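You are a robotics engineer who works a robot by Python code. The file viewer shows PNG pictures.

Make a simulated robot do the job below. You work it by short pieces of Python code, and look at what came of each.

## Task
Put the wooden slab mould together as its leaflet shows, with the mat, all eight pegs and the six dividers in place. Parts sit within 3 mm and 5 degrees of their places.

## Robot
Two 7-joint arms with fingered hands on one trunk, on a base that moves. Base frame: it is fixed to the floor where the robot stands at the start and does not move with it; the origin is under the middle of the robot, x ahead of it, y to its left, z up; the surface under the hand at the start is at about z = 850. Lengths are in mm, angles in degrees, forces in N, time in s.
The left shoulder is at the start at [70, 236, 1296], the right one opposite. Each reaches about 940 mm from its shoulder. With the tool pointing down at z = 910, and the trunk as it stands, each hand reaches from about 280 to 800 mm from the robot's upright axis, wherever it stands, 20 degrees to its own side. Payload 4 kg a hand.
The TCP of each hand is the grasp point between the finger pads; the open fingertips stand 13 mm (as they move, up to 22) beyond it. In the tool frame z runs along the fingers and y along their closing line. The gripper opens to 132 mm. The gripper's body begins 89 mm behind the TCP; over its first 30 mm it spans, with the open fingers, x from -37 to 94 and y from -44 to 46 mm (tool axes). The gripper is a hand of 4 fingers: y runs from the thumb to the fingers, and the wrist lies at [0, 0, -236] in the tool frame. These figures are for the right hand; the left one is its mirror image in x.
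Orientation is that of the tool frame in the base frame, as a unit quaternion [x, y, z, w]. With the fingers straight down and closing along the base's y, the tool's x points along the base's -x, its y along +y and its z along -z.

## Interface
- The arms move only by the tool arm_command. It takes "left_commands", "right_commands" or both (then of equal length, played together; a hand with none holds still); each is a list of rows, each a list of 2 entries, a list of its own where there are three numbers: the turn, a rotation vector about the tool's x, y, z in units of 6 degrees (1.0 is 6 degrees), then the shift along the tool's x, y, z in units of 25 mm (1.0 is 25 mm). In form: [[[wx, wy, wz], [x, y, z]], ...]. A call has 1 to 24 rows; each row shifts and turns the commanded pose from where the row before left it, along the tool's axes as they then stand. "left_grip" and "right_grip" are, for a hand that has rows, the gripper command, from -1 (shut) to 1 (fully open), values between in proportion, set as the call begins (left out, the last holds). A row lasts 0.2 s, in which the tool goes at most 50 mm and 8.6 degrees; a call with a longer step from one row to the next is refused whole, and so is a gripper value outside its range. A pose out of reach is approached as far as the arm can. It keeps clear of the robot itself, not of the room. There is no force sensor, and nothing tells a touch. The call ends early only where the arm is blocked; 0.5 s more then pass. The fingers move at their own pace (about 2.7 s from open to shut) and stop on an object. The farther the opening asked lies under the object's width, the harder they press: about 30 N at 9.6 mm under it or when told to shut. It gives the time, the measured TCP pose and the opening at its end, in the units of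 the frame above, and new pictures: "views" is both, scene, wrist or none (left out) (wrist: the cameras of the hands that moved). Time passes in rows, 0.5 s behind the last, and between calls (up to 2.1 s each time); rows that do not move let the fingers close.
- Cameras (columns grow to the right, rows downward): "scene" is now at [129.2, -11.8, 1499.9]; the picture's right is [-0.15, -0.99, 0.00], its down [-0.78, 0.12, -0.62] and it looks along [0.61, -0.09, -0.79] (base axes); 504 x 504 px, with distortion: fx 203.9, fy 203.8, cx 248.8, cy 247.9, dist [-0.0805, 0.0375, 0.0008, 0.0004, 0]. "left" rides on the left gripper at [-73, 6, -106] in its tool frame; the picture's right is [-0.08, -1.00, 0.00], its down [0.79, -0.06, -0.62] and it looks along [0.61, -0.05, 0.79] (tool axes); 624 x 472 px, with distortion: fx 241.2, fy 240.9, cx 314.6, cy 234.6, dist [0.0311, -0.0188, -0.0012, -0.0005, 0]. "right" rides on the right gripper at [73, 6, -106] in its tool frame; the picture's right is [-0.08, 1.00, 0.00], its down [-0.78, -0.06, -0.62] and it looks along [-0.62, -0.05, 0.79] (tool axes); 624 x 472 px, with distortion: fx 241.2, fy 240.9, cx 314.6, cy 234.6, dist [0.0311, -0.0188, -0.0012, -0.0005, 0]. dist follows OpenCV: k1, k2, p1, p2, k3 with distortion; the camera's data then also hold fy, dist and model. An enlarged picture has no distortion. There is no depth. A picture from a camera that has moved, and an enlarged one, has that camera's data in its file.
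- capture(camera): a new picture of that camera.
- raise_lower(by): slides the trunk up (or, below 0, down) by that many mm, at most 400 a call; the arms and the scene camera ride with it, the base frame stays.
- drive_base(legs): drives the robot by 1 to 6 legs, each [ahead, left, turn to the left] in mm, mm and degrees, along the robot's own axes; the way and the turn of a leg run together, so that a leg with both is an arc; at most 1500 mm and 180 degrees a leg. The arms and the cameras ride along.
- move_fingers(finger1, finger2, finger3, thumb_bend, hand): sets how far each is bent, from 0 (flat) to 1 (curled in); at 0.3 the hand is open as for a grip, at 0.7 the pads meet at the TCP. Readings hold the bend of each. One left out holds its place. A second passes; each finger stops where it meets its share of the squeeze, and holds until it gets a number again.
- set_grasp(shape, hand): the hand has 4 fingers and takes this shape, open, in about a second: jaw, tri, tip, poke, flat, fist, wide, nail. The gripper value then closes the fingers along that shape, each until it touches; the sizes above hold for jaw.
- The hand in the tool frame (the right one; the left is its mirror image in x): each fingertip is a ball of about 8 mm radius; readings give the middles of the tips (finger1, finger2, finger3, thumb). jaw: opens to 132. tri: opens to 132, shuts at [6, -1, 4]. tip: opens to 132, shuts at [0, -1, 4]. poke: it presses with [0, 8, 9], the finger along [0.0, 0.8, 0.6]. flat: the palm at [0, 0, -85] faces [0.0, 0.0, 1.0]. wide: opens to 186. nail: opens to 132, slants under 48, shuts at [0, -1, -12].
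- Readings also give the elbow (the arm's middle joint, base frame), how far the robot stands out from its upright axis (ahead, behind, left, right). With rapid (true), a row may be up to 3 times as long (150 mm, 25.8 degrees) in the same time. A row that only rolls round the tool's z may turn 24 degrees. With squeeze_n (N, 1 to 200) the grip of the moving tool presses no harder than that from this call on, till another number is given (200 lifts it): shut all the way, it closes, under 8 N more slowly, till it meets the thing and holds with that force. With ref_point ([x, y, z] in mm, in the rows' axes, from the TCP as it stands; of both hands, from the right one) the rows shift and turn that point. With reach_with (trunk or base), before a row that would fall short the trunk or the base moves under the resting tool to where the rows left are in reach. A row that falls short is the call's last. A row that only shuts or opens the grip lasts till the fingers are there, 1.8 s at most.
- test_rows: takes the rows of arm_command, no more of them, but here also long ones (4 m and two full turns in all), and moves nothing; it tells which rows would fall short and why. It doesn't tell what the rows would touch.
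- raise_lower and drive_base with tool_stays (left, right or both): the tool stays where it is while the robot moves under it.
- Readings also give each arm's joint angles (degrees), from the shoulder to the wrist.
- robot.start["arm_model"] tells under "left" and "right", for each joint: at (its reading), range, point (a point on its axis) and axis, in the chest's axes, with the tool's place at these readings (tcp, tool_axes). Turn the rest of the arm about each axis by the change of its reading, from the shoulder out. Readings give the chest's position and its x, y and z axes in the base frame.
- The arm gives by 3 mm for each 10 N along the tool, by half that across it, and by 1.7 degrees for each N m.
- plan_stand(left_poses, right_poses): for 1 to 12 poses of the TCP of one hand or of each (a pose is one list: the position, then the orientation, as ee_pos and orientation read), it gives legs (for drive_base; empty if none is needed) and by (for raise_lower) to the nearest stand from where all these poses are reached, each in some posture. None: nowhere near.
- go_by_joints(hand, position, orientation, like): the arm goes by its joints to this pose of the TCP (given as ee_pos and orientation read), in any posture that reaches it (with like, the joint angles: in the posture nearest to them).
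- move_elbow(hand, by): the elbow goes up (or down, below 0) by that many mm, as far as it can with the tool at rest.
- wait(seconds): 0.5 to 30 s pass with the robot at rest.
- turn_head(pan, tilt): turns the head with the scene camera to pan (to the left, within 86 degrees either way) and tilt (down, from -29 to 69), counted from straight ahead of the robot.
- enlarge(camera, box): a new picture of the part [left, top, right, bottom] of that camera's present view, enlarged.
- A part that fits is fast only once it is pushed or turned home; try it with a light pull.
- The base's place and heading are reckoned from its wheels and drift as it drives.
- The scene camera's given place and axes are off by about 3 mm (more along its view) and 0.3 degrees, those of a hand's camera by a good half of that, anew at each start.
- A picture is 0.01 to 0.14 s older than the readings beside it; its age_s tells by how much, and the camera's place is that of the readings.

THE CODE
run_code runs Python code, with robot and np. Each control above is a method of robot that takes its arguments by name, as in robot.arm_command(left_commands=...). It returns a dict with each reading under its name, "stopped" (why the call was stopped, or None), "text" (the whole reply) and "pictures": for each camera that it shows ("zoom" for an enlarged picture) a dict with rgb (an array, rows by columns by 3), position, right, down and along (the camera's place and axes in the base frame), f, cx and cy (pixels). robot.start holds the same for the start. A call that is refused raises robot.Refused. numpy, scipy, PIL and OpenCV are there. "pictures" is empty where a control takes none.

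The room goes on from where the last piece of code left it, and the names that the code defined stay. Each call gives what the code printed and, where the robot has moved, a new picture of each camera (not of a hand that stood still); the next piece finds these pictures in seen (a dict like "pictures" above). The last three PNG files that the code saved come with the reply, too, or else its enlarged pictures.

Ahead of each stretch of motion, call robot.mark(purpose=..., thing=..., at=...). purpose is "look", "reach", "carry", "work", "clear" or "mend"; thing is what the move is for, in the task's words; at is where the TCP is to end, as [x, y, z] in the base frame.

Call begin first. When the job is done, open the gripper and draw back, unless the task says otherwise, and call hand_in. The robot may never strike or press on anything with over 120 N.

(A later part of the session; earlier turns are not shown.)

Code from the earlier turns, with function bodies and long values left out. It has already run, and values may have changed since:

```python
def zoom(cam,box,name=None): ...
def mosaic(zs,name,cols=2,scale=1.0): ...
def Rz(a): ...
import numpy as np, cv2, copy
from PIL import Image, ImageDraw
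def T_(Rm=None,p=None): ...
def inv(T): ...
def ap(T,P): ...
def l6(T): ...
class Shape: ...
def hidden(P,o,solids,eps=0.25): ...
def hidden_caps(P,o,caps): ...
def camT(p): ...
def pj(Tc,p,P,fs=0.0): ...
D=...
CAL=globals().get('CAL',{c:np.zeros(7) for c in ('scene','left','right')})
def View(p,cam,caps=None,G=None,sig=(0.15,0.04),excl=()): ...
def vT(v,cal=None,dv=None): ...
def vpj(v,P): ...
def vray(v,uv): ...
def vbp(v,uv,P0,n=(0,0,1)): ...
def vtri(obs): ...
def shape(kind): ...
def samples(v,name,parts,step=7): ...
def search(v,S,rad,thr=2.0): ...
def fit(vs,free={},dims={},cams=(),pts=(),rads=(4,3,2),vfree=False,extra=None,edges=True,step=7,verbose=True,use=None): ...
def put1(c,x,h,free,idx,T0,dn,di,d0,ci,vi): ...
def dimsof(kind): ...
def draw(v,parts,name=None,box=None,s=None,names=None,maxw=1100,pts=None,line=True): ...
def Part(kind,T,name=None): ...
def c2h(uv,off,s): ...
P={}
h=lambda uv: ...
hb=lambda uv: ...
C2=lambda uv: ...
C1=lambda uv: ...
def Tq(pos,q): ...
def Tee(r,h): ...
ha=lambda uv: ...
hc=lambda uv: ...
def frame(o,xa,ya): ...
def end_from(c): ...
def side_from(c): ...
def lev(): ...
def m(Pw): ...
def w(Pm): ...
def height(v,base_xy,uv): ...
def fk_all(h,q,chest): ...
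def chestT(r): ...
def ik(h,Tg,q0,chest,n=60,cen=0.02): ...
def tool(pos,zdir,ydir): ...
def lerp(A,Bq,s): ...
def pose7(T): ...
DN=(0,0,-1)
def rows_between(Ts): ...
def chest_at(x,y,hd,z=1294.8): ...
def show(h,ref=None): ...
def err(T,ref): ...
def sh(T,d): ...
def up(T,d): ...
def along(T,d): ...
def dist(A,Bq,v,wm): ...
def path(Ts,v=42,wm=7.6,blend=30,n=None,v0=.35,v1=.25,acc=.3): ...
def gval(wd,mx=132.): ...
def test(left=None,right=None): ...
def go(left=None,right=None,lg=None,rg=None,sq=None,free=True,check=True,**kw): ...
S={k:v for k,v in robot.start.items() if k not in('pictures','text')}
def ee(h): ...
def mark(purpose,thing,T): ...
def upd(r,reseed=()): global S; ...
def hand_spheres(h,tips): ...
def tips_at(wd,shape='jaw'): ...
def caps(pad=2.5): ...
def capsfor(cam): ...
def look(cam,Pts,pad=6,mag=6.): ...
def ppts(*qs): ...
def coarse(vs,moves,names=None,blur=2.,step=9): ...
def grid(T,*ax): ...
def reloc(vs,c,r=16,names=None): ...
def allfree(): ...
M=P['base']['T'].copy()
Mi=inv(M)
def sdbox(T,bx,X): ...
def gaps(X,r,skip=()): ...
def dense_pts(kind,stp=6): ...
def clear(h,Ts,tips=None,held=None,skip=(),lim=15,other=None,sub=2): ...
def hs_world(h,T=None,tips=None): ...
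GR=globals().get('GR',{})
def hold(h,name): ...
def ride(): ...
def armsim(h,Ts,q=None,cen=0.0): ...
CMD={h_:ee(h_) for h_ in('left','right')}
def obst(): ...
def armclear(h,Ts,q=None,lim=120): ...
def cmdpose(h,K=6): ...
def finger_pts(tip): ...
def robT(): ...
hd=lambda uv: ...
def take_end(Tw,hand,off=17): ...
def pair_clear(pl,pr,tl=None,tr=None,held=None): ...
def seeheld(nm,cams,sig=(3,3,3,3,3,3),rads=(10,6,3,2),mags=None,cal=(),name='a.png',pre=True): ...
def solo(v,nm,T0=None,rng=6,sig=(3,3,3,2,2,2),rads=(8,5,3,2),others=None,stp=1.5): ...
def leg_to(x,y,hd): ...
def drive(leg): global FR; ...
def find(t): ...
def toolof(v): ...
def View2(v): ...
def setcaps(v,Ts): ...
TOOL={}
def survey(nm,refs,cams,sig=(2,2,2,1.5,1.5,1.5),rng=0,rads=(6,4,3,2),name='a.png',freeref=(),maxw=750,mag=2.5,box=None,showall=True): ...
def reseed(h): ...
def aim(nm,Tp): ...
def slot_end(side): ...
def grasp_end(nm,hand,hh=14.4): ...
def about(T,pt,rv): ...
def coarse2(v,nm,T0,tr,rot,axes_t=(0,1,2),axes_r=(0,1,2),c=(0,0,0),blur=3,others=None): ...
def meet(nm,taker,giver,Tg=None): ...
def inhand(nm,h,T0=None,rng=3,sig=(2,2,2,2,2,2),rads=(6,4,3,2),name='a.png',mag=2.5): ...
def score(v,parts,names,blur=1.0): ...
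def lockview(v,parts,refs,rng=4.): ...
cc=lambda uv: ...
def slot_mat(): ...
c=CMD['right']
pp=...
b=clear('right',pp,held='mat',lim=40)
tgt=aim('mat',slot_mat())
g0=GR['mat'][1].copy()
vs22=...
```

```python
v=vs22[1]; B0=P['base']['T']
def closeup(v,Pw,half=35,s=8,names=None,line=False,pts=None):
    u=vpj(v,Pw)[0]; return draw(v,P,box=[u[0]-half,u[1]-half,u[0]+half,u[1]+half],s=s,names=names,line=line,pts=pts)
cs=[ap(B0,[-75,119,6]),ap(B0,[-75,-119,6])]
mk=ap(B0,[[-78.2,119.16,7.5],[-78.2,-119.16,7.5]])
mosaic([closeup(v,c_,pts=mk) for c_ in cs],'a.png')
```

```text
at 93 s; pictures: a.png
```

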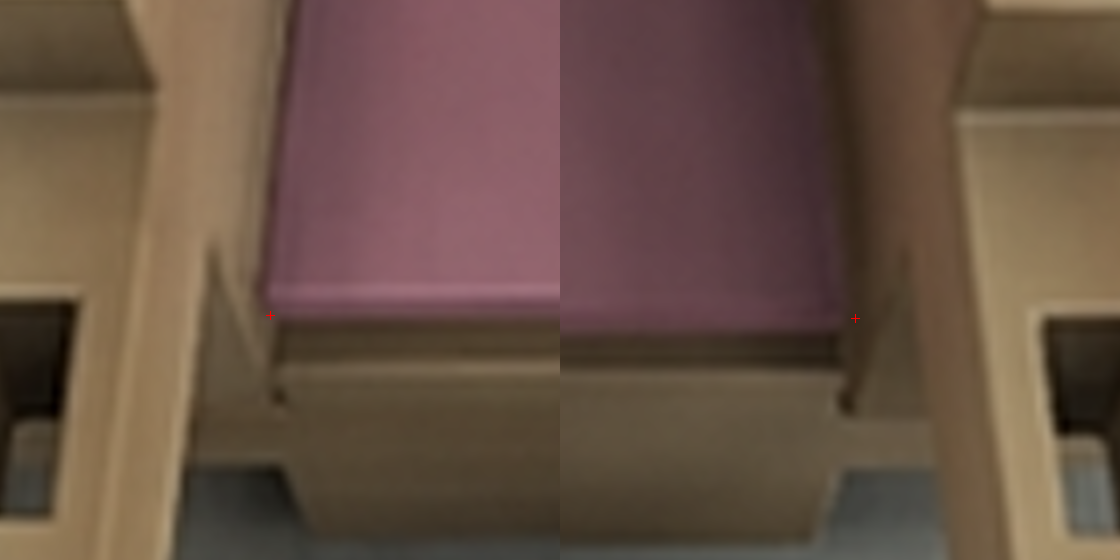

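```python
c=CMD['right']; T1=sh(c,(-0.8,-0.4,-4.3))@T_(Rz(-0.15))
go(right=[lerp(c,T1,.55),T1],free=False)
del GR['mat']; P['mat']['T']=slot_mat()
mark('clear','mat',up(T1,100))
go(right=[T1,T1,T1]+path([T1,up(T1,100)],v=30),rg=gval(178,186),free=False)
vs23=survey('mat',['base','endL','endR'],('right','scene'),sig=(1.5,1.5,.3,.05,.05,1),rng=2,rads=(4,3,2),freeref=[('base',[1,1,.01,.01,.01,.4]),('endL',[1,1,.5,1,.1,.5]),('endR',[1,1,.5,1,.1,.5])])
print('mat off',err(P['mat']['T'],slot_mat()),'ends',err(P['endL']['T'],slot_end(-1)),err(P['endR']['T'],slot_end(1)),'base',l6(Mi@P['base']['T']))
```

```text
right M-pos [-3.1 -0.8 -1.8] w 154.8 q [99, 7, -115, 94, -66, 7, -3] elbow [ -71. -257.  424.] | off (M axes) [ 0.52  1.45 -1.28 -0.1   0.08 -0.18]
right M-pos [-2.7 -0.2 99.2] w 177.5 q [111, 8, -112, 99, -68, 18, 0] elbow [ -90. -268.  504.] | off (M axes) [ 0.89  2.06 -0.28 -0.08 -0.08 -0.18]
edges 1693 median |r| 0.31 px
  mat moved [-0.2   0.05 -0.27  0.01  0.01 -0.05] sd [0.38 0.45 0.14 0.05 0.05 0.08]
  base moved [-0.09 -0.09  0.   -0.   -0.   -0.02] sd [0.38 0.43 0.01 0.01 0.01 0.06]
  endL moved [-0.02 -0.08 -0.23  0.01  0.04  0.01] sd [0.45 0.46 0.42 0.21 0.08 0.07]
  endR moved [-0.07 -0.36 -0.32 -0.54  0.01  0.02] sd [0.4  0.44 0.13 0.18 0.05 0.06]
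  dv [('right', [0.05, -1.53, -0.45, 0.06, 0.04, -0.01]), ('scene', [-0.04, -0.04, -0.0, -0.01, -0.02, 0.01])]
mat off [-0.11  0.14  0.73  0.01  0.01 -0.03] ends [-0.43  0.6   0.09  0.56 -0.07  0.08] [ 0.39  0.63  0.26  0.79 -0.01  0.01] base [-0.17  0.13  0.   -0.   -0.   -0.03]
at 97 s; pictures: scene, right, a.png
```

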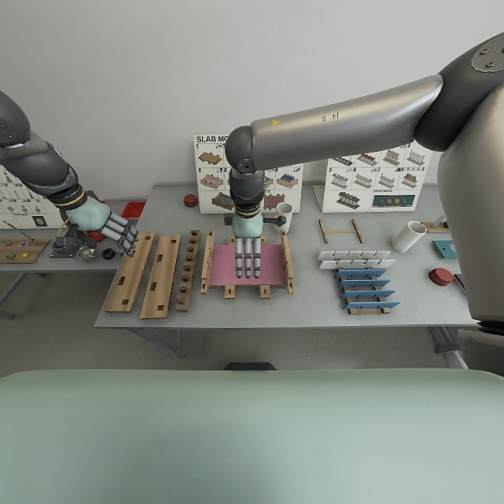

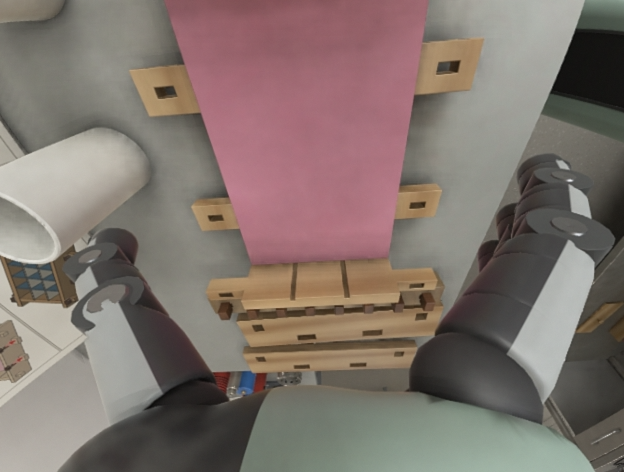

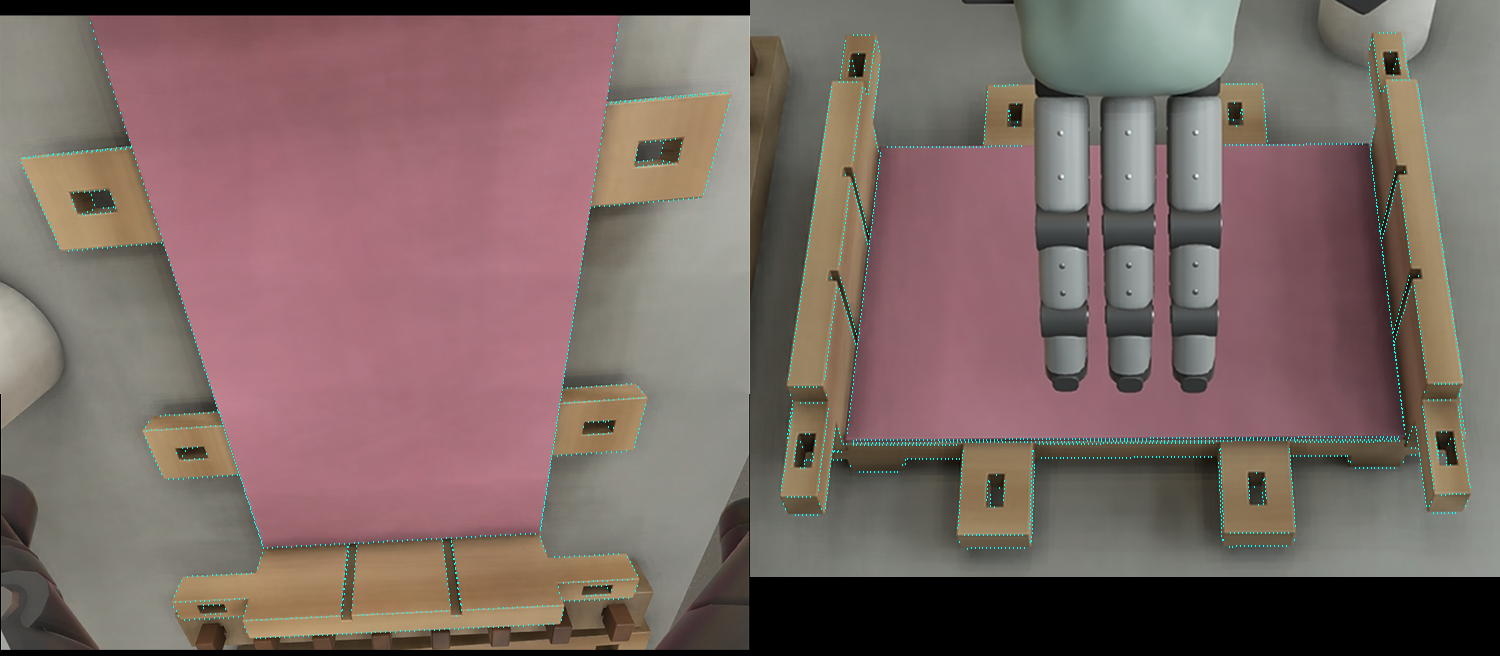

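```python
D['mT']=3.5
reseed('right'); Gb=P['base']['T']@tool([-1,0,-8],DN,(-1,0,0))
pp=path([CMD['right'],Gb],v=28,v1=.2); clear('right',pp,lim=20)
mark('reach','base board',Gb)
go(right=pp,free=False)
vs24=survey(None,['base','mat','endR'],('right',),name='a.png',maxw=600)
print('tips in base frame',ap(inv(P['base']['T'])@TOOL['right'],S['right_fingertips']).round(1).tolist(),'tool - cmd',err(TOOL['right'],CMD['right']))
```

```text
right gaps: hand-mat 5.4@6, hand-base 7.4@6, hand-table 19.8@6 of 6
right M-pos [-0.1  1.4 -8. ] w 177.5 q [100, 5, -118, 94, -63, 8, -2] elbow [ -73. -250.  429.] | off (M axes) [ 1.04  1.27 -0.02 -0.03  0.15  0.08]
edges 883 median |r| 0.32 px
  dv [('right', [1.38, 0.08, -1.39, 0.09, 0.07, 0.13])]
tips in base frame [[-99.9, -21.4, 3.1], [-98.5, 0.8, 3.3], [-98.3, 23.7, 2.0], [97.6, 0.8, 4.5]] tool - cmd [-0.58  1.09  0.24 -0.06  0.22  0.05]
at 99 s; pictures: scene, right, a.png
```

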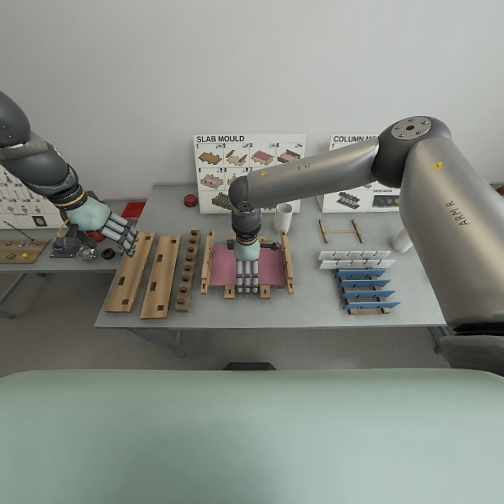

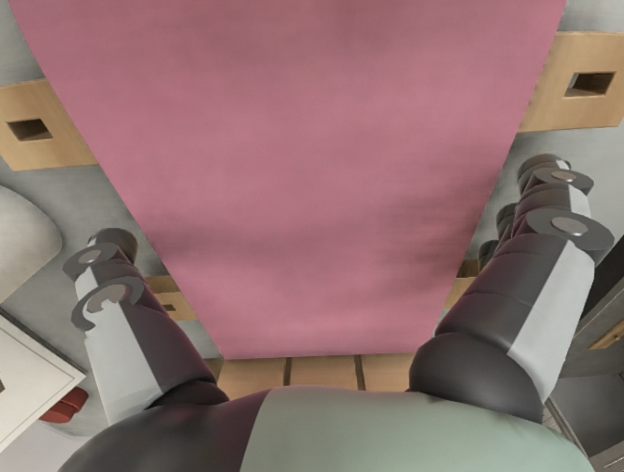

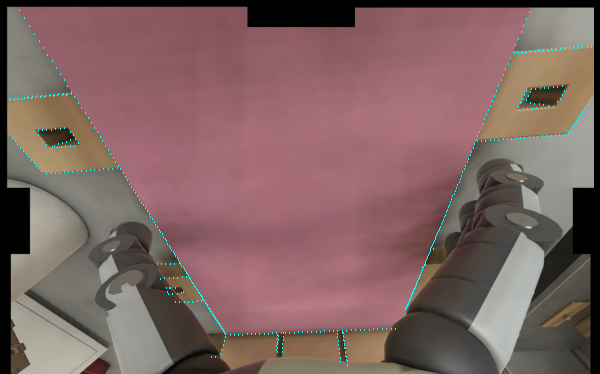

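```python
c=CMD['right']
go(right=[c]*4,rg=-1.0,sq=20,free=False); print(S['right_fingertips'])
mark('carry','base board',sh(c,(-40,0,0)))
go(right=[sh(c,(-2,0,0)),sh(c,(-6,0,0))],free=False)
ASM=['base','mat','endL','endR']
def track(names,cams=('scene',),rng=8,yaw=2.,guess=None,extra=(),name='a.png',maxw=800):
    """the assembly as one rigid body against the rack and other standing things"""
    if guess is not None:
        for k in names: P[k]['T']=guess@P[k]['T']
    v=look('scene',ppts(*names,*extra),pad=12); View2(v); setcaps(v,{})
    if extra: fit([(v,P)],[],rads=(4,2),vfree=True,use=list(extra),verbose=False)
    for rr,stp,ya,bl in ((rng,rng/6,yaw,3.),(1.5,.5,.4,1.5)):
        a=np.arange(-rr,rr+.01,stp); G=coarse([(v,P)],grid(P['base']['T'],a,a,0,0,0,np.linspace(-ya,ya,7)),names,bl,14)
        for k in names: P[k]['T']=G@P[k]['T']
    B0=P['base']['T'].copy(); fit([(v,P)],[(P['base'],[1,1,.01,.01,.01,.5])],rads=(3,2),use=['base'],verbose=False); G=P['base']['T']@inv(B0)
    for k in names:
        if k!='base': P[k]['T']=G@P[k]['T']
    print('base now',l6(Mi@P['base']['T']))
    if name: draw(v,P,name,names=list(names)+list(extra),maxw=maxw)
    return v
track(ASM,extra=['rack'],maxw=600);
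```

```text
right M-pos [-2.1  1.  -7. ] w 160.5 q [100, 5, -118, 94, -63, 8, -2] elbow [ -72. -249.  431.] | off (M axes) [-0.93  0.91  0.98 -0.02 -0.02  0.15]
[[22.9, 85.3, -2.6], [-0.4, 84.6, -2.4], [-22.1, 84.7, -2.3], [0.4, -88.2, -3.9]]
right M-pos [-5.7  1.7 -6.4] w 160.2 q [100, 6, -117, 95, -63, 8, -1] elbow [ -72. -255.  431.] | off (M axes) [ 1.49  1.57  1.57  0.14 -0.   -0.01]
base now [-2.88  0.    0.   -0.   -0.   -0.08]
a.png box 51 51 scale 0.787
at 102 s; pictures: scene, right, a.png
```

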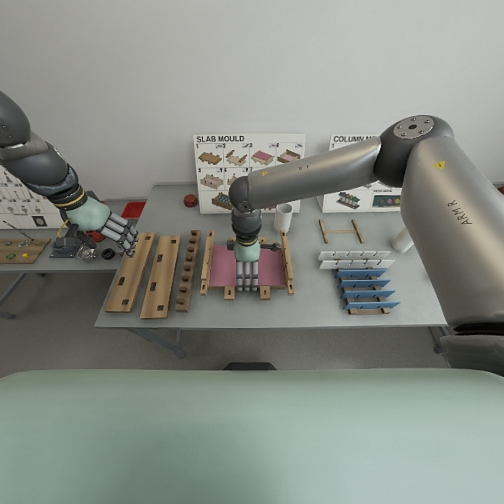

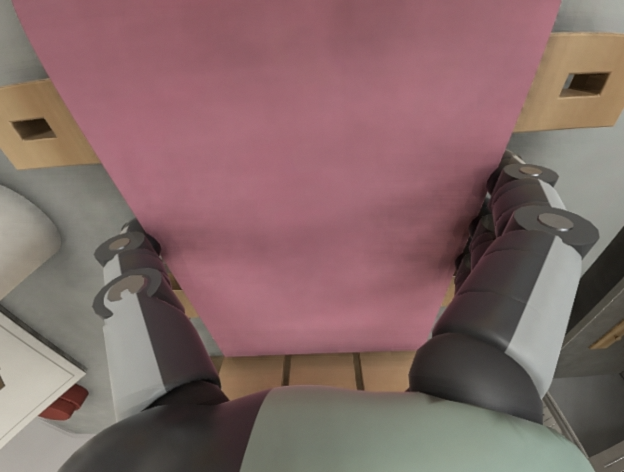

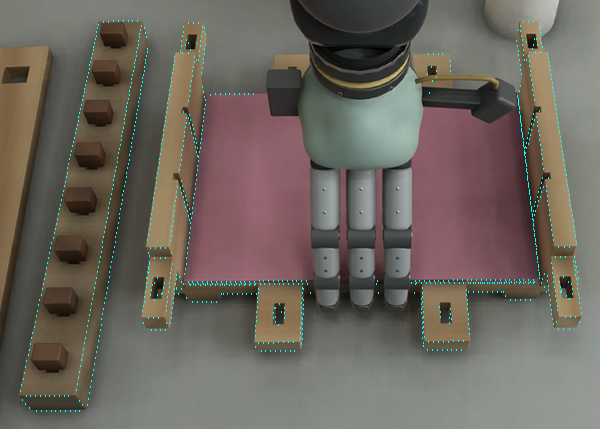

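```python
c=CMD['right']; T1=sh(c,(-37,0,0))
go(right=path([c,T1],v=7,v0=.4,v1=.3),free=False)
mark('clear','base board',up(T1,110))
T2=sh(T1,(1.5,0,0))
go(right=[T2,T2,T2]+path([T2,up(T2,70),sh(T2,(-10,-70,150))],v=32),rg=gval(178,186),free=False)
r=upd(robot.set_grasp(shape='jaw',hand='right'))
track(ASM,extra=['rack'],guess=T_(None,M[:3,:3]@[-37,0,0]),name=None)
vs25=survey('mat',['base','endL','endR'],('right','scene'),sig=(1.5,1.5,.3,.05,.05,1),rng=2,rads=(4,3,2),freeref=[('base',[1,1,.01,.01,.01,.4]),('endL',[1,1,.5,1,.1,.5]),('endR',[1,1,.5,1,.1,.5])])
print('mat off',err(P['mat']['T'],slot_mat()),'ends',err(P['endL']['T'],slot_end(-1)),err(P['endR']['T'],slot_end(1)),'base',l6(Mi@P['base']['T']))
```

```text
right M-pos [-40.7   2.8  -6.6] w 159.5 q [100, 6, -117, 102, -63, 4, 5] elbow [ -73. -259.  433.] | off (M axes) [ 3.5   2.7   1.36  0.16 -0.16 -0.01]
right M-pos [-51.7 -69.7 142.2] w 179.2 q [118, 21, -110, 117, -70, 19, 5] elbow [-119. -345.  532.] | off (M axes) [ 1.01  0.14  0.18  0.14 -0.    0.15]
base now [-39.33   0.34   0.    -0.    -0.    -0.16]
edges 1927 median |r| 0.33 px
  mat moved [-0.1   0.23 -0.04  0.    0.02  0.01] sd [0.39 0.44 0.17 0.05 0.05 0.09]
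  base moved [-0.21  0.2   0.    0.   -0.    0.  ] sd [0.38 0.42 0.01 0.01 0.01 0.06]
  endL moved [ 0.48 -0.33  0.18 -0.69  0.1  -0.02] sd [0.4  0.43 0.17 0.1  0.06 0.06]
  endR moved [-0.63 -0.2  -0.08  0.06 -0.01 -0.26] sd [0.41 0.44 0.15 0.16 0.06 0.06]
  dv [('right', [1.39, -0.52, -1.09, 0.11, 0.1, 0.02]), ('scene', [-0.02, 0.1, 0.04, -0.01, -0.02, 0.0])]
mat off [ 0.01  0.17  0.69  0.01  0.03 -0.02] ends [ 0.26  0.08  0.27 -0.13  0.03  0.06] [ 1.24  0.63  0.18  0.74 -0.01 -0.25] base [-39.54   0.53   0.    -0.    -0.01  -0.15]
at 107 s; pictures: scene, right, a.png
```

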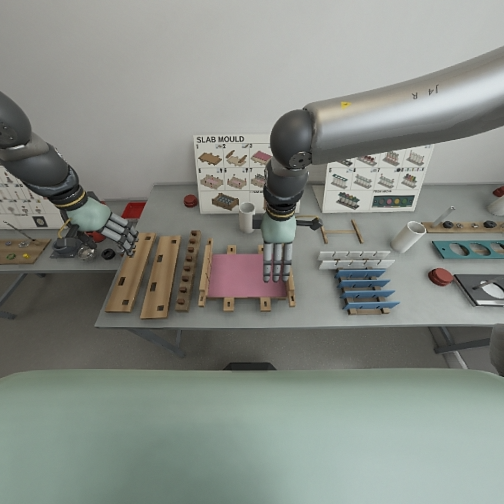

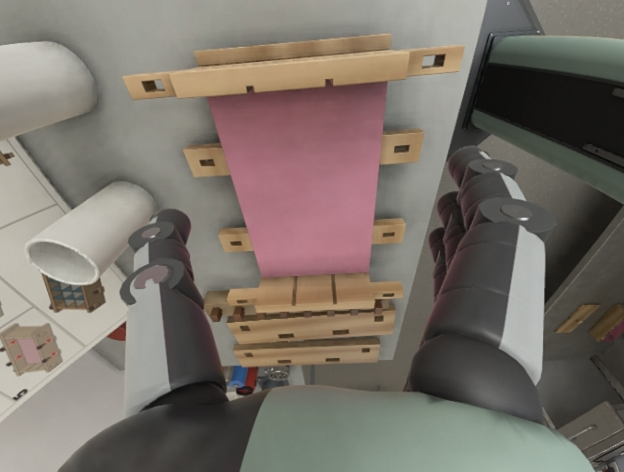

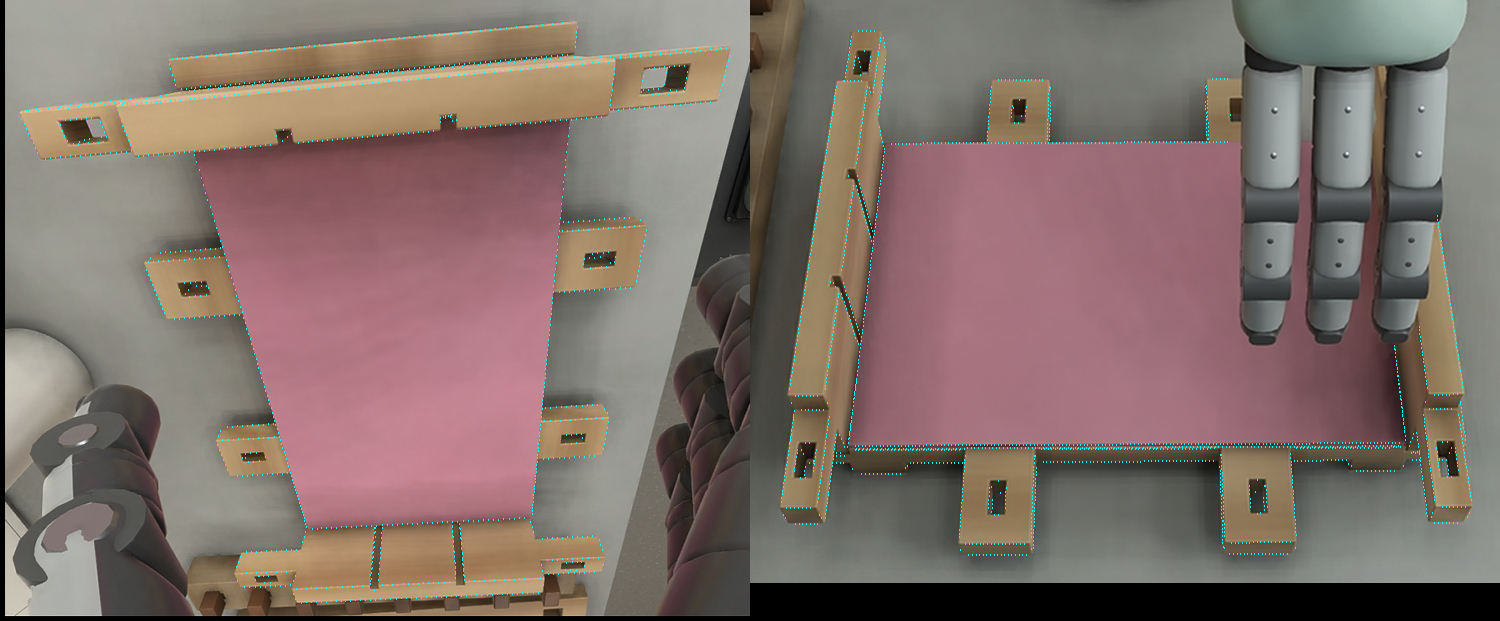

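```python
reseed('right')
def grasp_side(nm,hh=14.6): return about(P[nm]['T']@tool([-D['sT']/2+hh,25,D['sH']/2+1],(-1,0,0),(0,0,1)),[0,48,4.7],[-1.1,0,0])
def take_side(Tw): return Tw@tool([-1,-33,D['sH']-10],(0,0,-1),(-1,0,0))
Gp=grasp_side('side2'); CMD['left']=ee('left')
pl=path([CMD['left'],up(Gp,60),up(Gp,20)],v=36); midR=robT()@tool([440,-190,1075],(0,.25,-1),(-.25,-1,0)); pr=path([CMD['right'],midR]); pl=path([CMD['left'],up(Gp,60),up(Gp,20)],v=36,n=len(pr))
clear('left',pl+[Gp],tips_at(92),lim=30); armclear('left',pl); armclear('right',pr); clear('right',pr,lim=50)
mark('reach','side wall',Gp)
go(left=pl,right=pr,rg=gval(50),free=False)
vs26=survey('side2',['side1','rack'],('left','scene'),sig=(.2,1,1,.5,.01,.01),rng=0)
Gp=grasp_side('side2'); print('tool - grasp',err(TOOL['left'],Gp),'tool - cmd',err(TOOL['left'],CMD['left']),S['left_fingertips'])
```

```text
left gaps: hand-table 0.5@13, hand-side1 4.0@13, hand-side2 5.9@13 of 13
left arm gaps: [] end q [ 108.   67. -125.  107.  -70.    2.   39.] miss 0.0
right arm gaps: [] end q [ 128.   53. -114.  124.  -69.   27.  -92.] miss 0.0
right gaps: all > 50 of 12
left M-pos [-26.9 398.1   8.4] w 92.3 q [109, 67, -126, 108, -69, 2, 39] elbow [-249.  540.  420.] | off (M axes) [0.07 0.22 1.35 0.04 0.   0.04]
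right M-pos [ -49.3 -195.1  196.5] w 50.0 q [130, 53, -118, 125, -66, 27, -92] elbow [-236. -506.  522.] | off (M axes) [-0.55 -0.01 -3.3   0.1  -0.03  0.14]
edges 1561 median |r| 0.48 px
  side2 moved [-0.22  0.03 -0.22  0.09  0.    0.  ] sd [0.15 0.16 0.12 0.05 0.01 0.01]
  dv [('left', [-1.3, -1.08, -3.37, 0.08, 0.18, 0.26]), ('scene', [0.2, -0.15, 0.05, 0.02, -0.03, -0.06])]
tool - grasp [-3.72 -2.75 23.58  0.36  0.1  -0.18] tool - cmd [-3.68 -2.57  3.36  0.36  0.09 -0.1 ] [[-22.7, 52.8, 6.2], [-0.1, 53.7, 6.0], [22.4, 54.5, 5.4], [-0.2, -55.7, 3.8]]
at 110 s; pictures: scene, right, left, a.png
```

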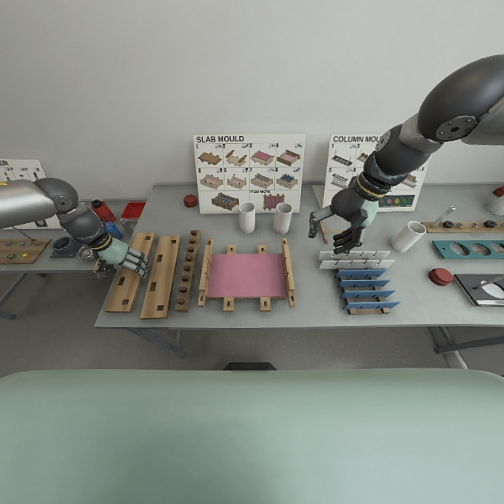

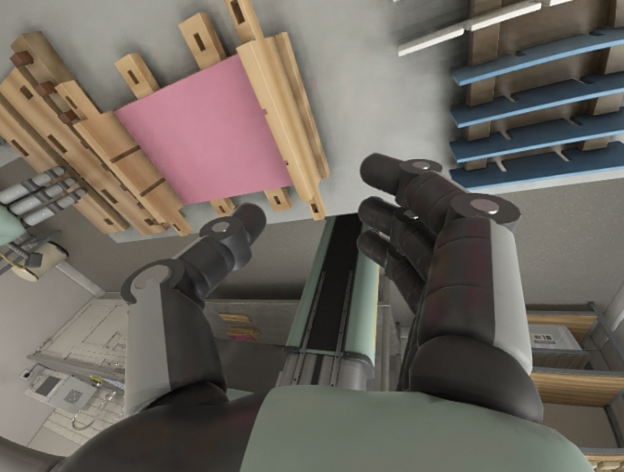

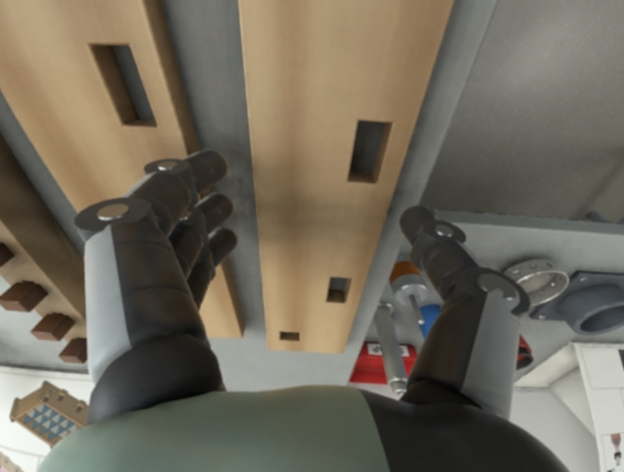

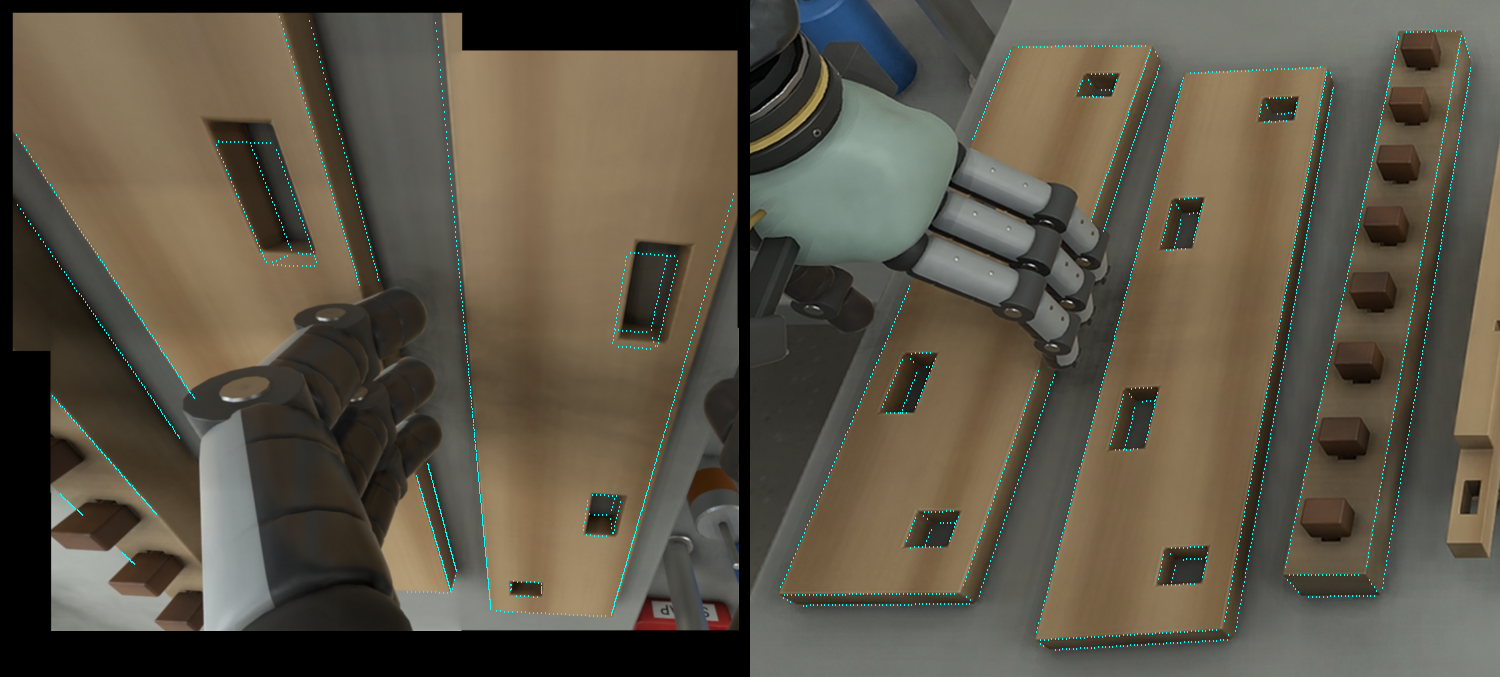

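```python
def locate(h,refs,name='a.png',maxw=700,v=None):
    if v is None: v=look(h,ppts(*refs),pad=8,mag=2.5); View2(v); setcaps(v,{})
    v['dv'][:]=0; lockview(v,P,refs); fit([(v,P)],[],rads=(3,2),vfree=True,use=refs); setcaps(v,{}); TOOL[h]=toolof(v)
    print('dv',v['dv'].round(2),'tool - cmd',err(TOOL[h],CMD[h]))
    if name: draw(v,P,name,names=refs,maxw=maxw)
    return v
def tipsin(h,nm): print('tips in',nm,ap(inv(P[nm]['T'])@TOOL[h],S[h+'_fingertips']).round(1).tolist())
locate('left',['side2','side1'],v=vs26[0]); print('tool - grasp',err(TOOL['left'],Gp)); tipsin('left','side2')
```

```text
edges 936 median |r| 0.36 px
dv [-2.77 -0.1   1.33 -0.03  0.12 -0.21] tool - cmd [ 0.31 -3.98  0.42  0.03 -0.03  0.24]
a.png box -17 -18 scale 0.618
tool - grasp [ 0.28 -4.16 20.64  0.03 -0.03  0.16]
tips in side2 [[22.1, 47.3, 98.0], [22.3, 24.7, 98.8], [22.9, 2.2, 99.5], [22.4, 25.1, -10.6]]
at 110 s; pictures: a.png
```

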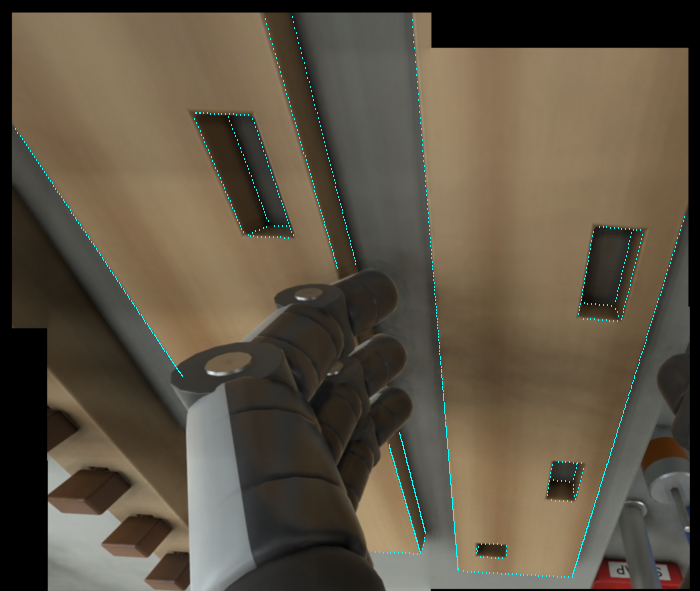

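```python
CAL['left'][0]-=2.1; CAL['right'][0]+=0.5
locate('left',['side2','side1'],v=vs26[0],name=None); tipsin('left','side2'); reseed('left')
Gp=grasp_side('side2',15.4)
go(left=path([CMD['left'],up(Gp,13),Gp],v=8,blend=3,v0=.6,v1=.4),free=False)
locate('left',['side2','side1'],maxw=500); tipsin('left','side2')
```

```text
edges 922 median |r| 0.33 px
dv [-0.73 -0.32  1.2  -0.06  0.14 -0.23] tool - cmd [-0.04 -1.91  0.4   0.04 -0.07  0.27]
tips in side2 [[22.0, 47.6, 95.9], [22.3, 25.0, 96.7], [22.9, 2.5, 97.4], [22.4, 25.5, -12.7]]
left M-pos [-28.1 400.9 -11.6] w 92.3 q [107, 66, -127, 106, -67, 1, 38] elbow [-246.  533.  415.] | off (M axes) [-1.2   2.85  0.77  0.16 -0.1  -0.05]
edges 926 median |r| 0.29 px
dv [-2.75 -0.62 -0.58 -0.12  0.1  -0.23] tool - cmd [-0.62  0.13  0.87  0.21 -0.15  0.23]
a.png box -18 -17 scale 0.459
tips in side2 [[2.9, 48.1, 93.7], [3.2, 25.5, 94.5], [3.8, 3.0, 95.2], [3.7, 26.0, -14.9]]
at 111 s; pictures: scene, left, a.png
```

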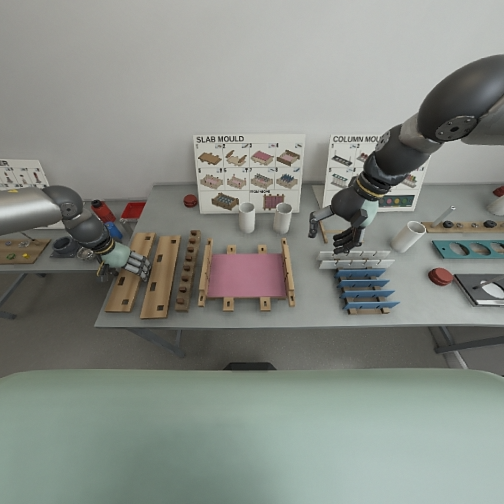

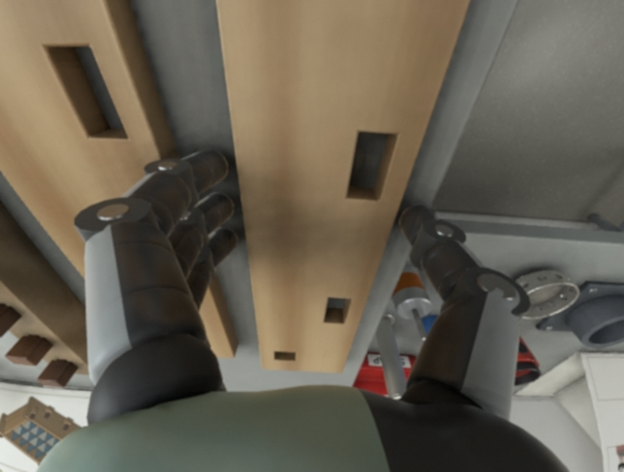

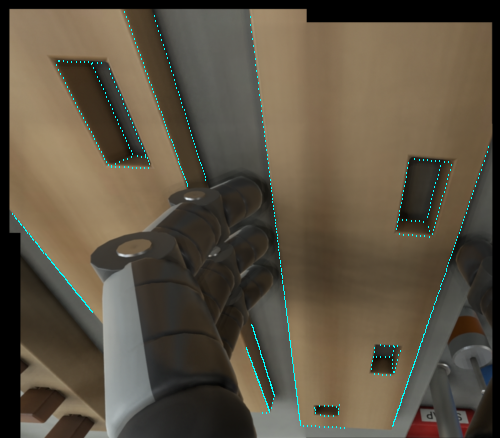

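```python
c=up(CMD['left'],-0.5)
go(left=[c]*6,lg=-1.0,sq=22,free=False); print(S['left_fingertips'])
assert 70<S['left_gripper_width']<82
GR['side2']=('left',inv(TOOL['left'])@P['side2']['T'])
give=robT()@tool([430,15,1060],(0,-1,-1),(0,-1,1))
mark('carry','side wall',give)
go(left=path([c,up(c,30)],v=14,v0=.4,v1=.8),free=False); ride()
def inhand2(nm,h,c=None,axes_r=(0,1,2),tr=4,rot=4,name='a.png',maxw=600):
    v=look(h,ppts(nm),pad=20,mag=2.5); View2(v); setcaps(v,{}); T0=toolof(v)@GR[nm][1]; c=inv(GR[nm][1])[:3,3]; best=None
    for ar in axes_r:
        T1=T0
        for a,b,bl in ((tr,rot,4),(tr/4,rot/4,2)): T1=coarse2(v,nm,T1,a,b,(0,1,2),(ar,),c,bl)
        q=Part(P[nm]['kind'],T1,nm); fit([(v,{nm:q})],[(q,[2,2,2,2,2,2])],rads=(8,5,3,2),verbose=False); sc=score(v,{nm:q},[nm])
        if best is None or sc>best[0]: best=(sc,q)
    q=best[1]; g0=GR[nm][1]; P[nm]['T']=q['T']; TOOL[h]=toolof(v); GR[nm]=(h,inv(TOOL[h])@q['T'])
    print('slip (tool axes, about the TCP)',l6(GR[nm][1]@inv(g0)).round(2)); tipsin(h,nm)
    if name: draw(v,{nm:q},name,maxw=maxw)
    return v
inhand2('side2','left',axes_r=(2,));
```

```text
left M-pos [-28.3 401.1 -11.8] w 73.7 q [107, 66, -127, 106, -67, 1, 38] elbow [-246.  533.  415.] | off (M axes) [-1.43  3.01  1.07  0.16 -0.1  -0.05]
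[[-23.5, 43.5, 5.1], [-0.1, 44.5, 5.6], [23.5, 43.9, 5.0], [-0.1, -47.5, 3.0]]
left M-pos [-26.8 398.8  17.3] w 73.7 q [110, 68, -125, 108, -71, 3, 39] elbow [-253.  537.  421.] | off (M axes) [ 0.1   0.76  0.17  0.03  0.12 -0.05]
slip (tool axes, about the TCP) [-0.49 -0.6  -0.23  0.47 -0.32  0.14]
tips in side2 [[3.9, 48.3, 85.1], [3.6, 24.9, 85.9], [4.3, 1.3, 85.2], [4.0, 25.5, -6.1]]
a.png box 37 -16 scale 0.774
at 115 s; pictures: scene, left, a.png
```

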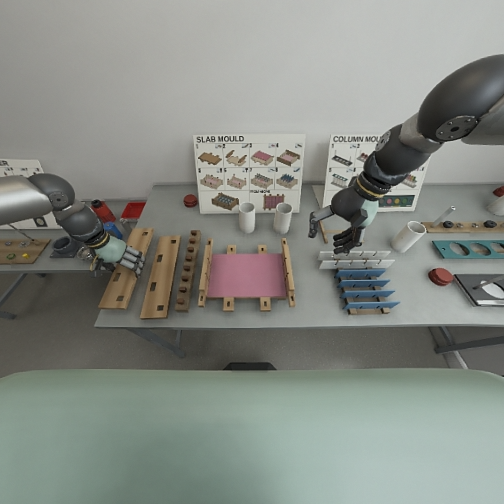

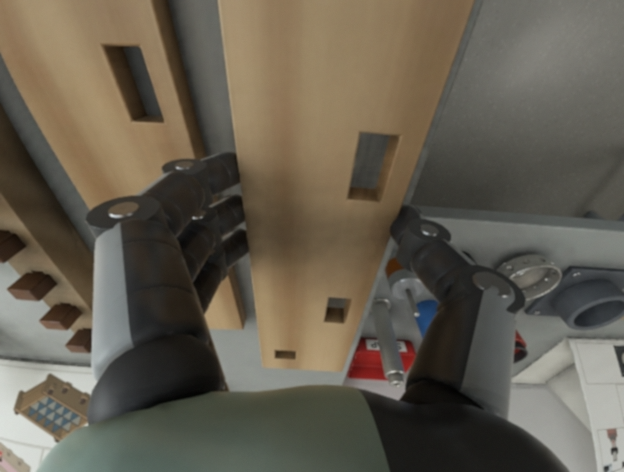

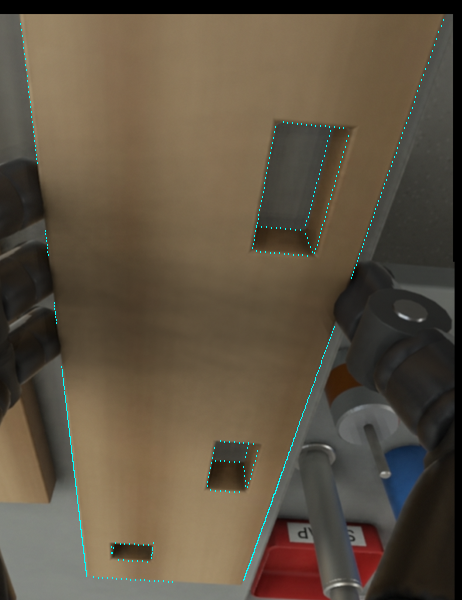

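```python
def to_handover(nm):
    c=CMD['left']; give=robT()@tool([430,15,1050],(0,-1,-1),(0,-1,1)); take=take_side(give@GR[nm][1])
    pl=path([c,sh(c,(0,-30,110)),give],v=34,wm=6.5,blend=50,v0=.5)
    pr=path([CMD['right'],along(take,(0,0,-80)),take],v=30,wm=6.5,blend=30); pr=[CMD['right']]*max(0,len(pl)+3-len(pr))+pr
    pair_clear(pl,pr,None,tips_at(50),nm); clear('left',pl,held=nm,lim=50); clear('right',pr,skip=(nm,),lim=50); armclear('left',pl); armclear('right',pr)
    return pl,pr,give
pl,pr,give=to_handover('side2')
mark('carry','side wall',give)
go(left=pl,right=pr,free=False); ride(); meet('side2','right','left')
```

```text
hand-hand [494, 480, 464, 442, 414, 383, 350, 319, 281, 240, 194, 149, 104, 67, 40, 20, 16, 15, 15]
free hand-part [533, 518, 500, 474, 442, 408, 375, 341, 301, 258, 213, 165, 121, 86, 58, 32, 19, 18, 18]
left gaps: part-side1 34.8@0, hand-side1 38.1@0, part-table 43.1@0, hand-table 46.9@0 of 15
right gaps: all > 50 of 18
left arm gaps: [] end q [ 107.   52. -108.  128.  -36.   15.   83.] miss 0.0
right arm gaps: [] end q [ 110.   47. -112.  117.  -31.   22.  -99.] miss 0.0
left M-pos [-60.5  13.1 174.9] w 73.7 q [105, 53, -106, 128, -36, 14, 82] elbow [-181.  489.  441.] | off (M axes) [-2.14  3.22  0.1  -0.02  0.3  -0.08]
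right M-pos [ -0.6 -18.1 185.5] w 49.8 q [109, 48, -112, 117, -31, 21, -99] elbow [-175. -481.  460.] | off (M axes) [-0.05 -0.46 -2.31  0.28 -0.17 -0.22]
edges 467 median |r| 0.74 px
  side2 moved [ 0.47  0.38  0.02  0.14 -0.51  0.09] sd [0.16 0.08 0.05 0.04 0.19 0.05]
edges 452 median |r| 0.75 px
  side2 moved [-1.26  4.49  0.52  0.44  0.89  0.14] sd [0.08 1.52 0.77 0.39 0.09 0.03]
giver tips [[4.7, 48.8, 85.3], [4.1, 25.3, 85.9], [5.7, 1.8, 85.5], [4.2, 25.8, -5.9]]
taker tips [[-38.7, -68.6, 66.6], [-38.7, -45.8, 67.3], [-38.5, -23.9, 66.4], [28.6, -45.4, 69.9]] cams differ [ 1.1 10.5 -0.7  0.4  0.9  0.1]
at 119 s; pictures: scene, right, left, a.png
```

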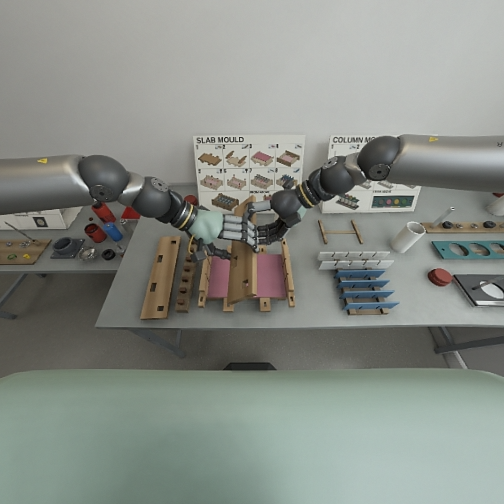

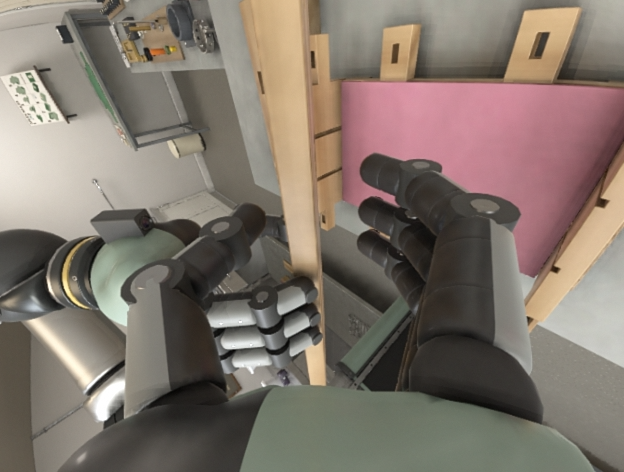

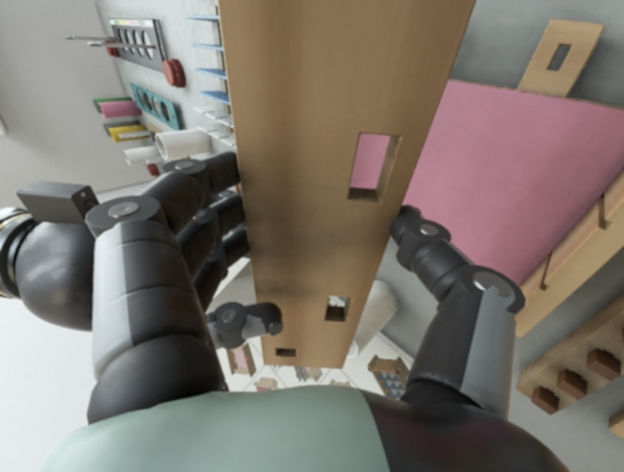

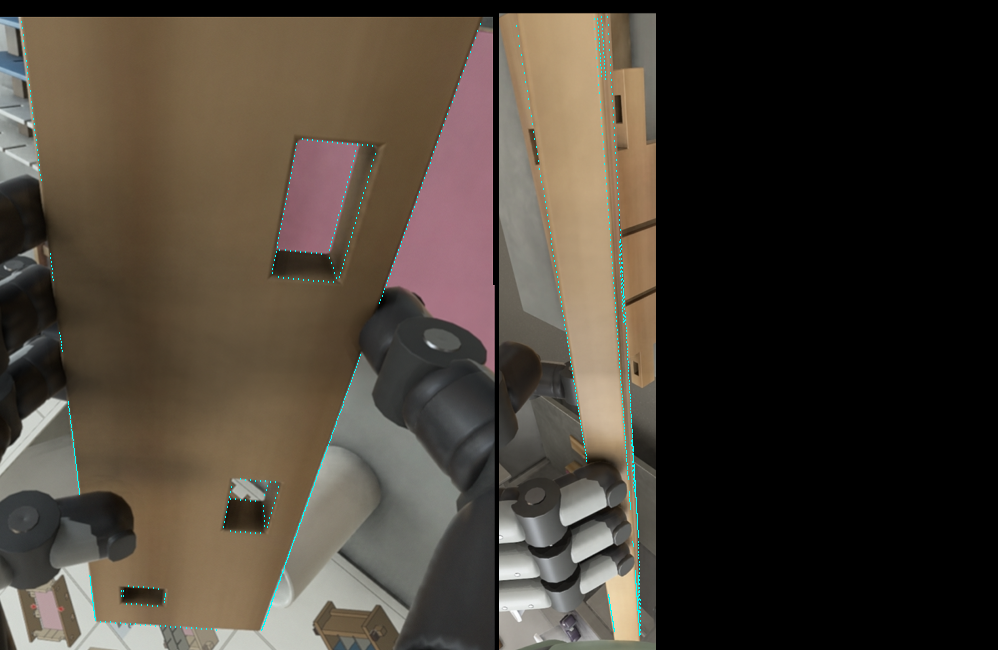

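```python
Twall=TOOL['left']@GR['side2'][1]
T1=along(CMD['right'],(0,-4.3,2.2))
mark('reach','side wall',T1)
go(right=[lerp(CMD['right'],T1,.6)]+[T1]*9,rg=-1.0,sq=30,free=False); tp=np.array(S['right_fingertips']); print(tp, tp[:3,1].mean()-tp[3,1])
P['side2']['T']=Twall; GR['side2']=('right',inv(ee('right'))@Twall); print(l6(inv(take_side(np.eye(4))@GR['side2'][1])))
za=zoom('right',[240,140,400,280],'a.png')
```

```text
right M-pos [  2.  -13.9 185.9] w 9.6 q [109, 47, -111, 117, -31, 20, -99] elbow [-172. -480.  460.] | off (M axes) [ 2.57 -0.76 -3.51  0.06 -0.04 -0.28]
[[ 22.9   9.9   6. ]
 [  0.1  10.1   5.2]
 [-22.6  10.    4.9]
 [  0.1 -16.2   3.7]] 26.2
[-0.57 -5.57 -1.18 -0.51  0.42  0.82]
at 122 s; pictures: scene, right, a.png
```

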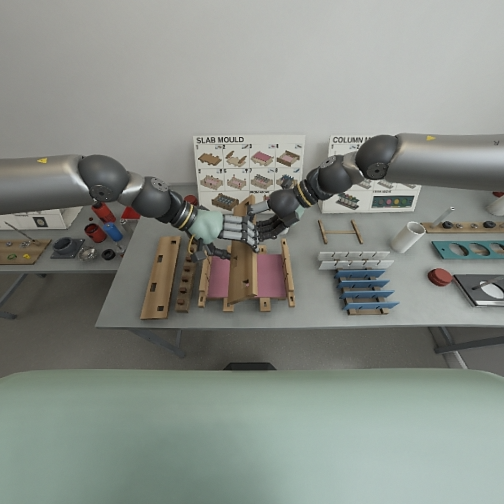

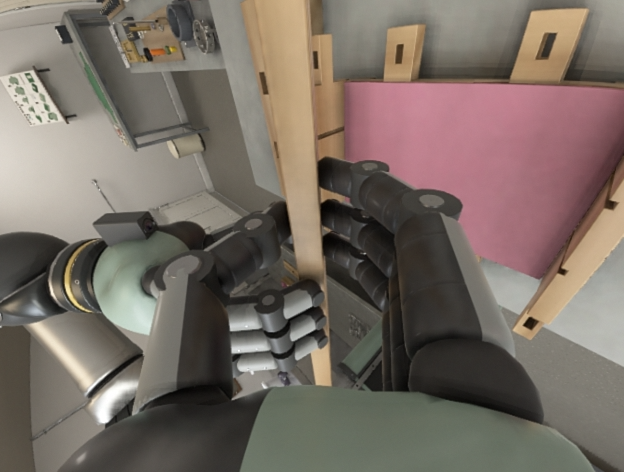

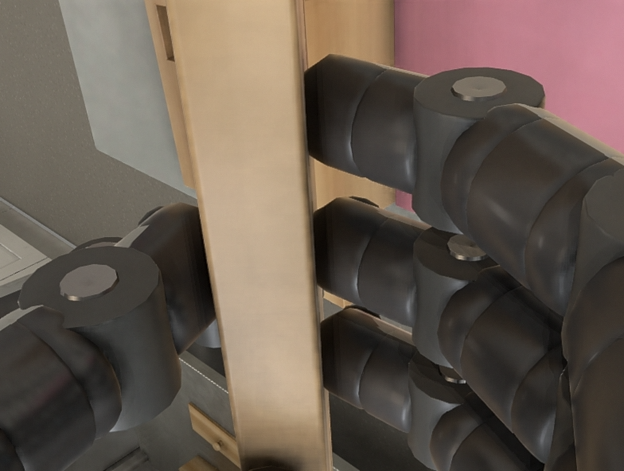

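```python
def slot_side(sgn,out=0.,lift=0.): return P['base']['T']@T_(None,[sgn*(D['bW']+D['sT']/2+out),0,-D['bH']+lift])
CMD['right']=ee('right'); CMD['left']=ee('left'); cr=CMD['right']; cl=CMD['left']
waitL=up(grasp_side('side1'),150); hov=aim('side2',slot_side(1,41+15,22))
pl=[cl]*2+path([cl,along(cl,(0,0,-60)),waitL],v=40); pr=[cr]*6+path([cr,sh(hov,(-15,0,95)),hov],v=30,wm=6.8,blend=30,v1=.2)
pair_clear(pl,pr,tips_at(100),None,'side2'); clear('right',pr,held='side2',lim=40); clear('left',pl,skip=('side2',),lim=60); armclear('left',pl); armclear('right',pr); print(test(left=pl,right=pr),len(pr))
Image.new('RGB',(8,8)).save('n.png')
```

```text
hand-hand [19, 19, 20, 22, 36, 54, 85, 120, 155, 188, 211, 223, 224, 224, 225, 226, 228, 229, 232, 232, 233, 231, 227, 225, 224, 224]
free hand-part [9, 9, 11, 31, 54, 63, 71, 84, 103, 118, 119, 108, 89, 74, 64, 60, 57, 60, 67, 79, 97, 113, 122, 130, 136, 139]
right gaps: part-endR 6.9@22, part-endL 7.8@22, part-base 14.3@24, hand-tubeA 18.1@25, part-rack 21.8@24, part-table 22.0@25, part-tubeB 23.9@16, part-tubeA 29.6@10, part-peg6 30.7@24, part-peg7 34.6@25 of 25
left gaps: all > 60 of 11
left arm gaps: [] end q [ 125.   57. -121.  123.  -78.   15.   66.] miss 0.0
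right arm gaps: [] end q [ 105.    5. -118.   75.  -68.   21.  -21.] miss 0.0
True 26
at 122 s; pictures: scene, n.png
```

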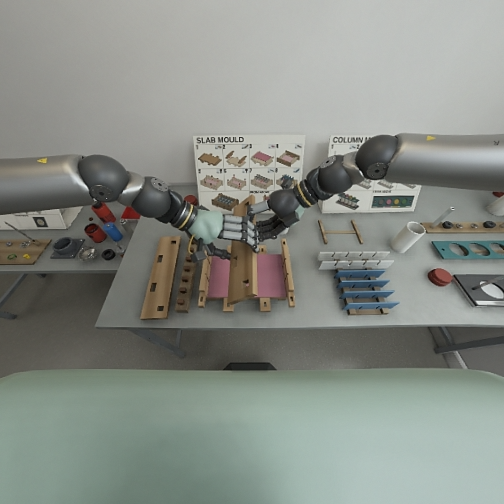

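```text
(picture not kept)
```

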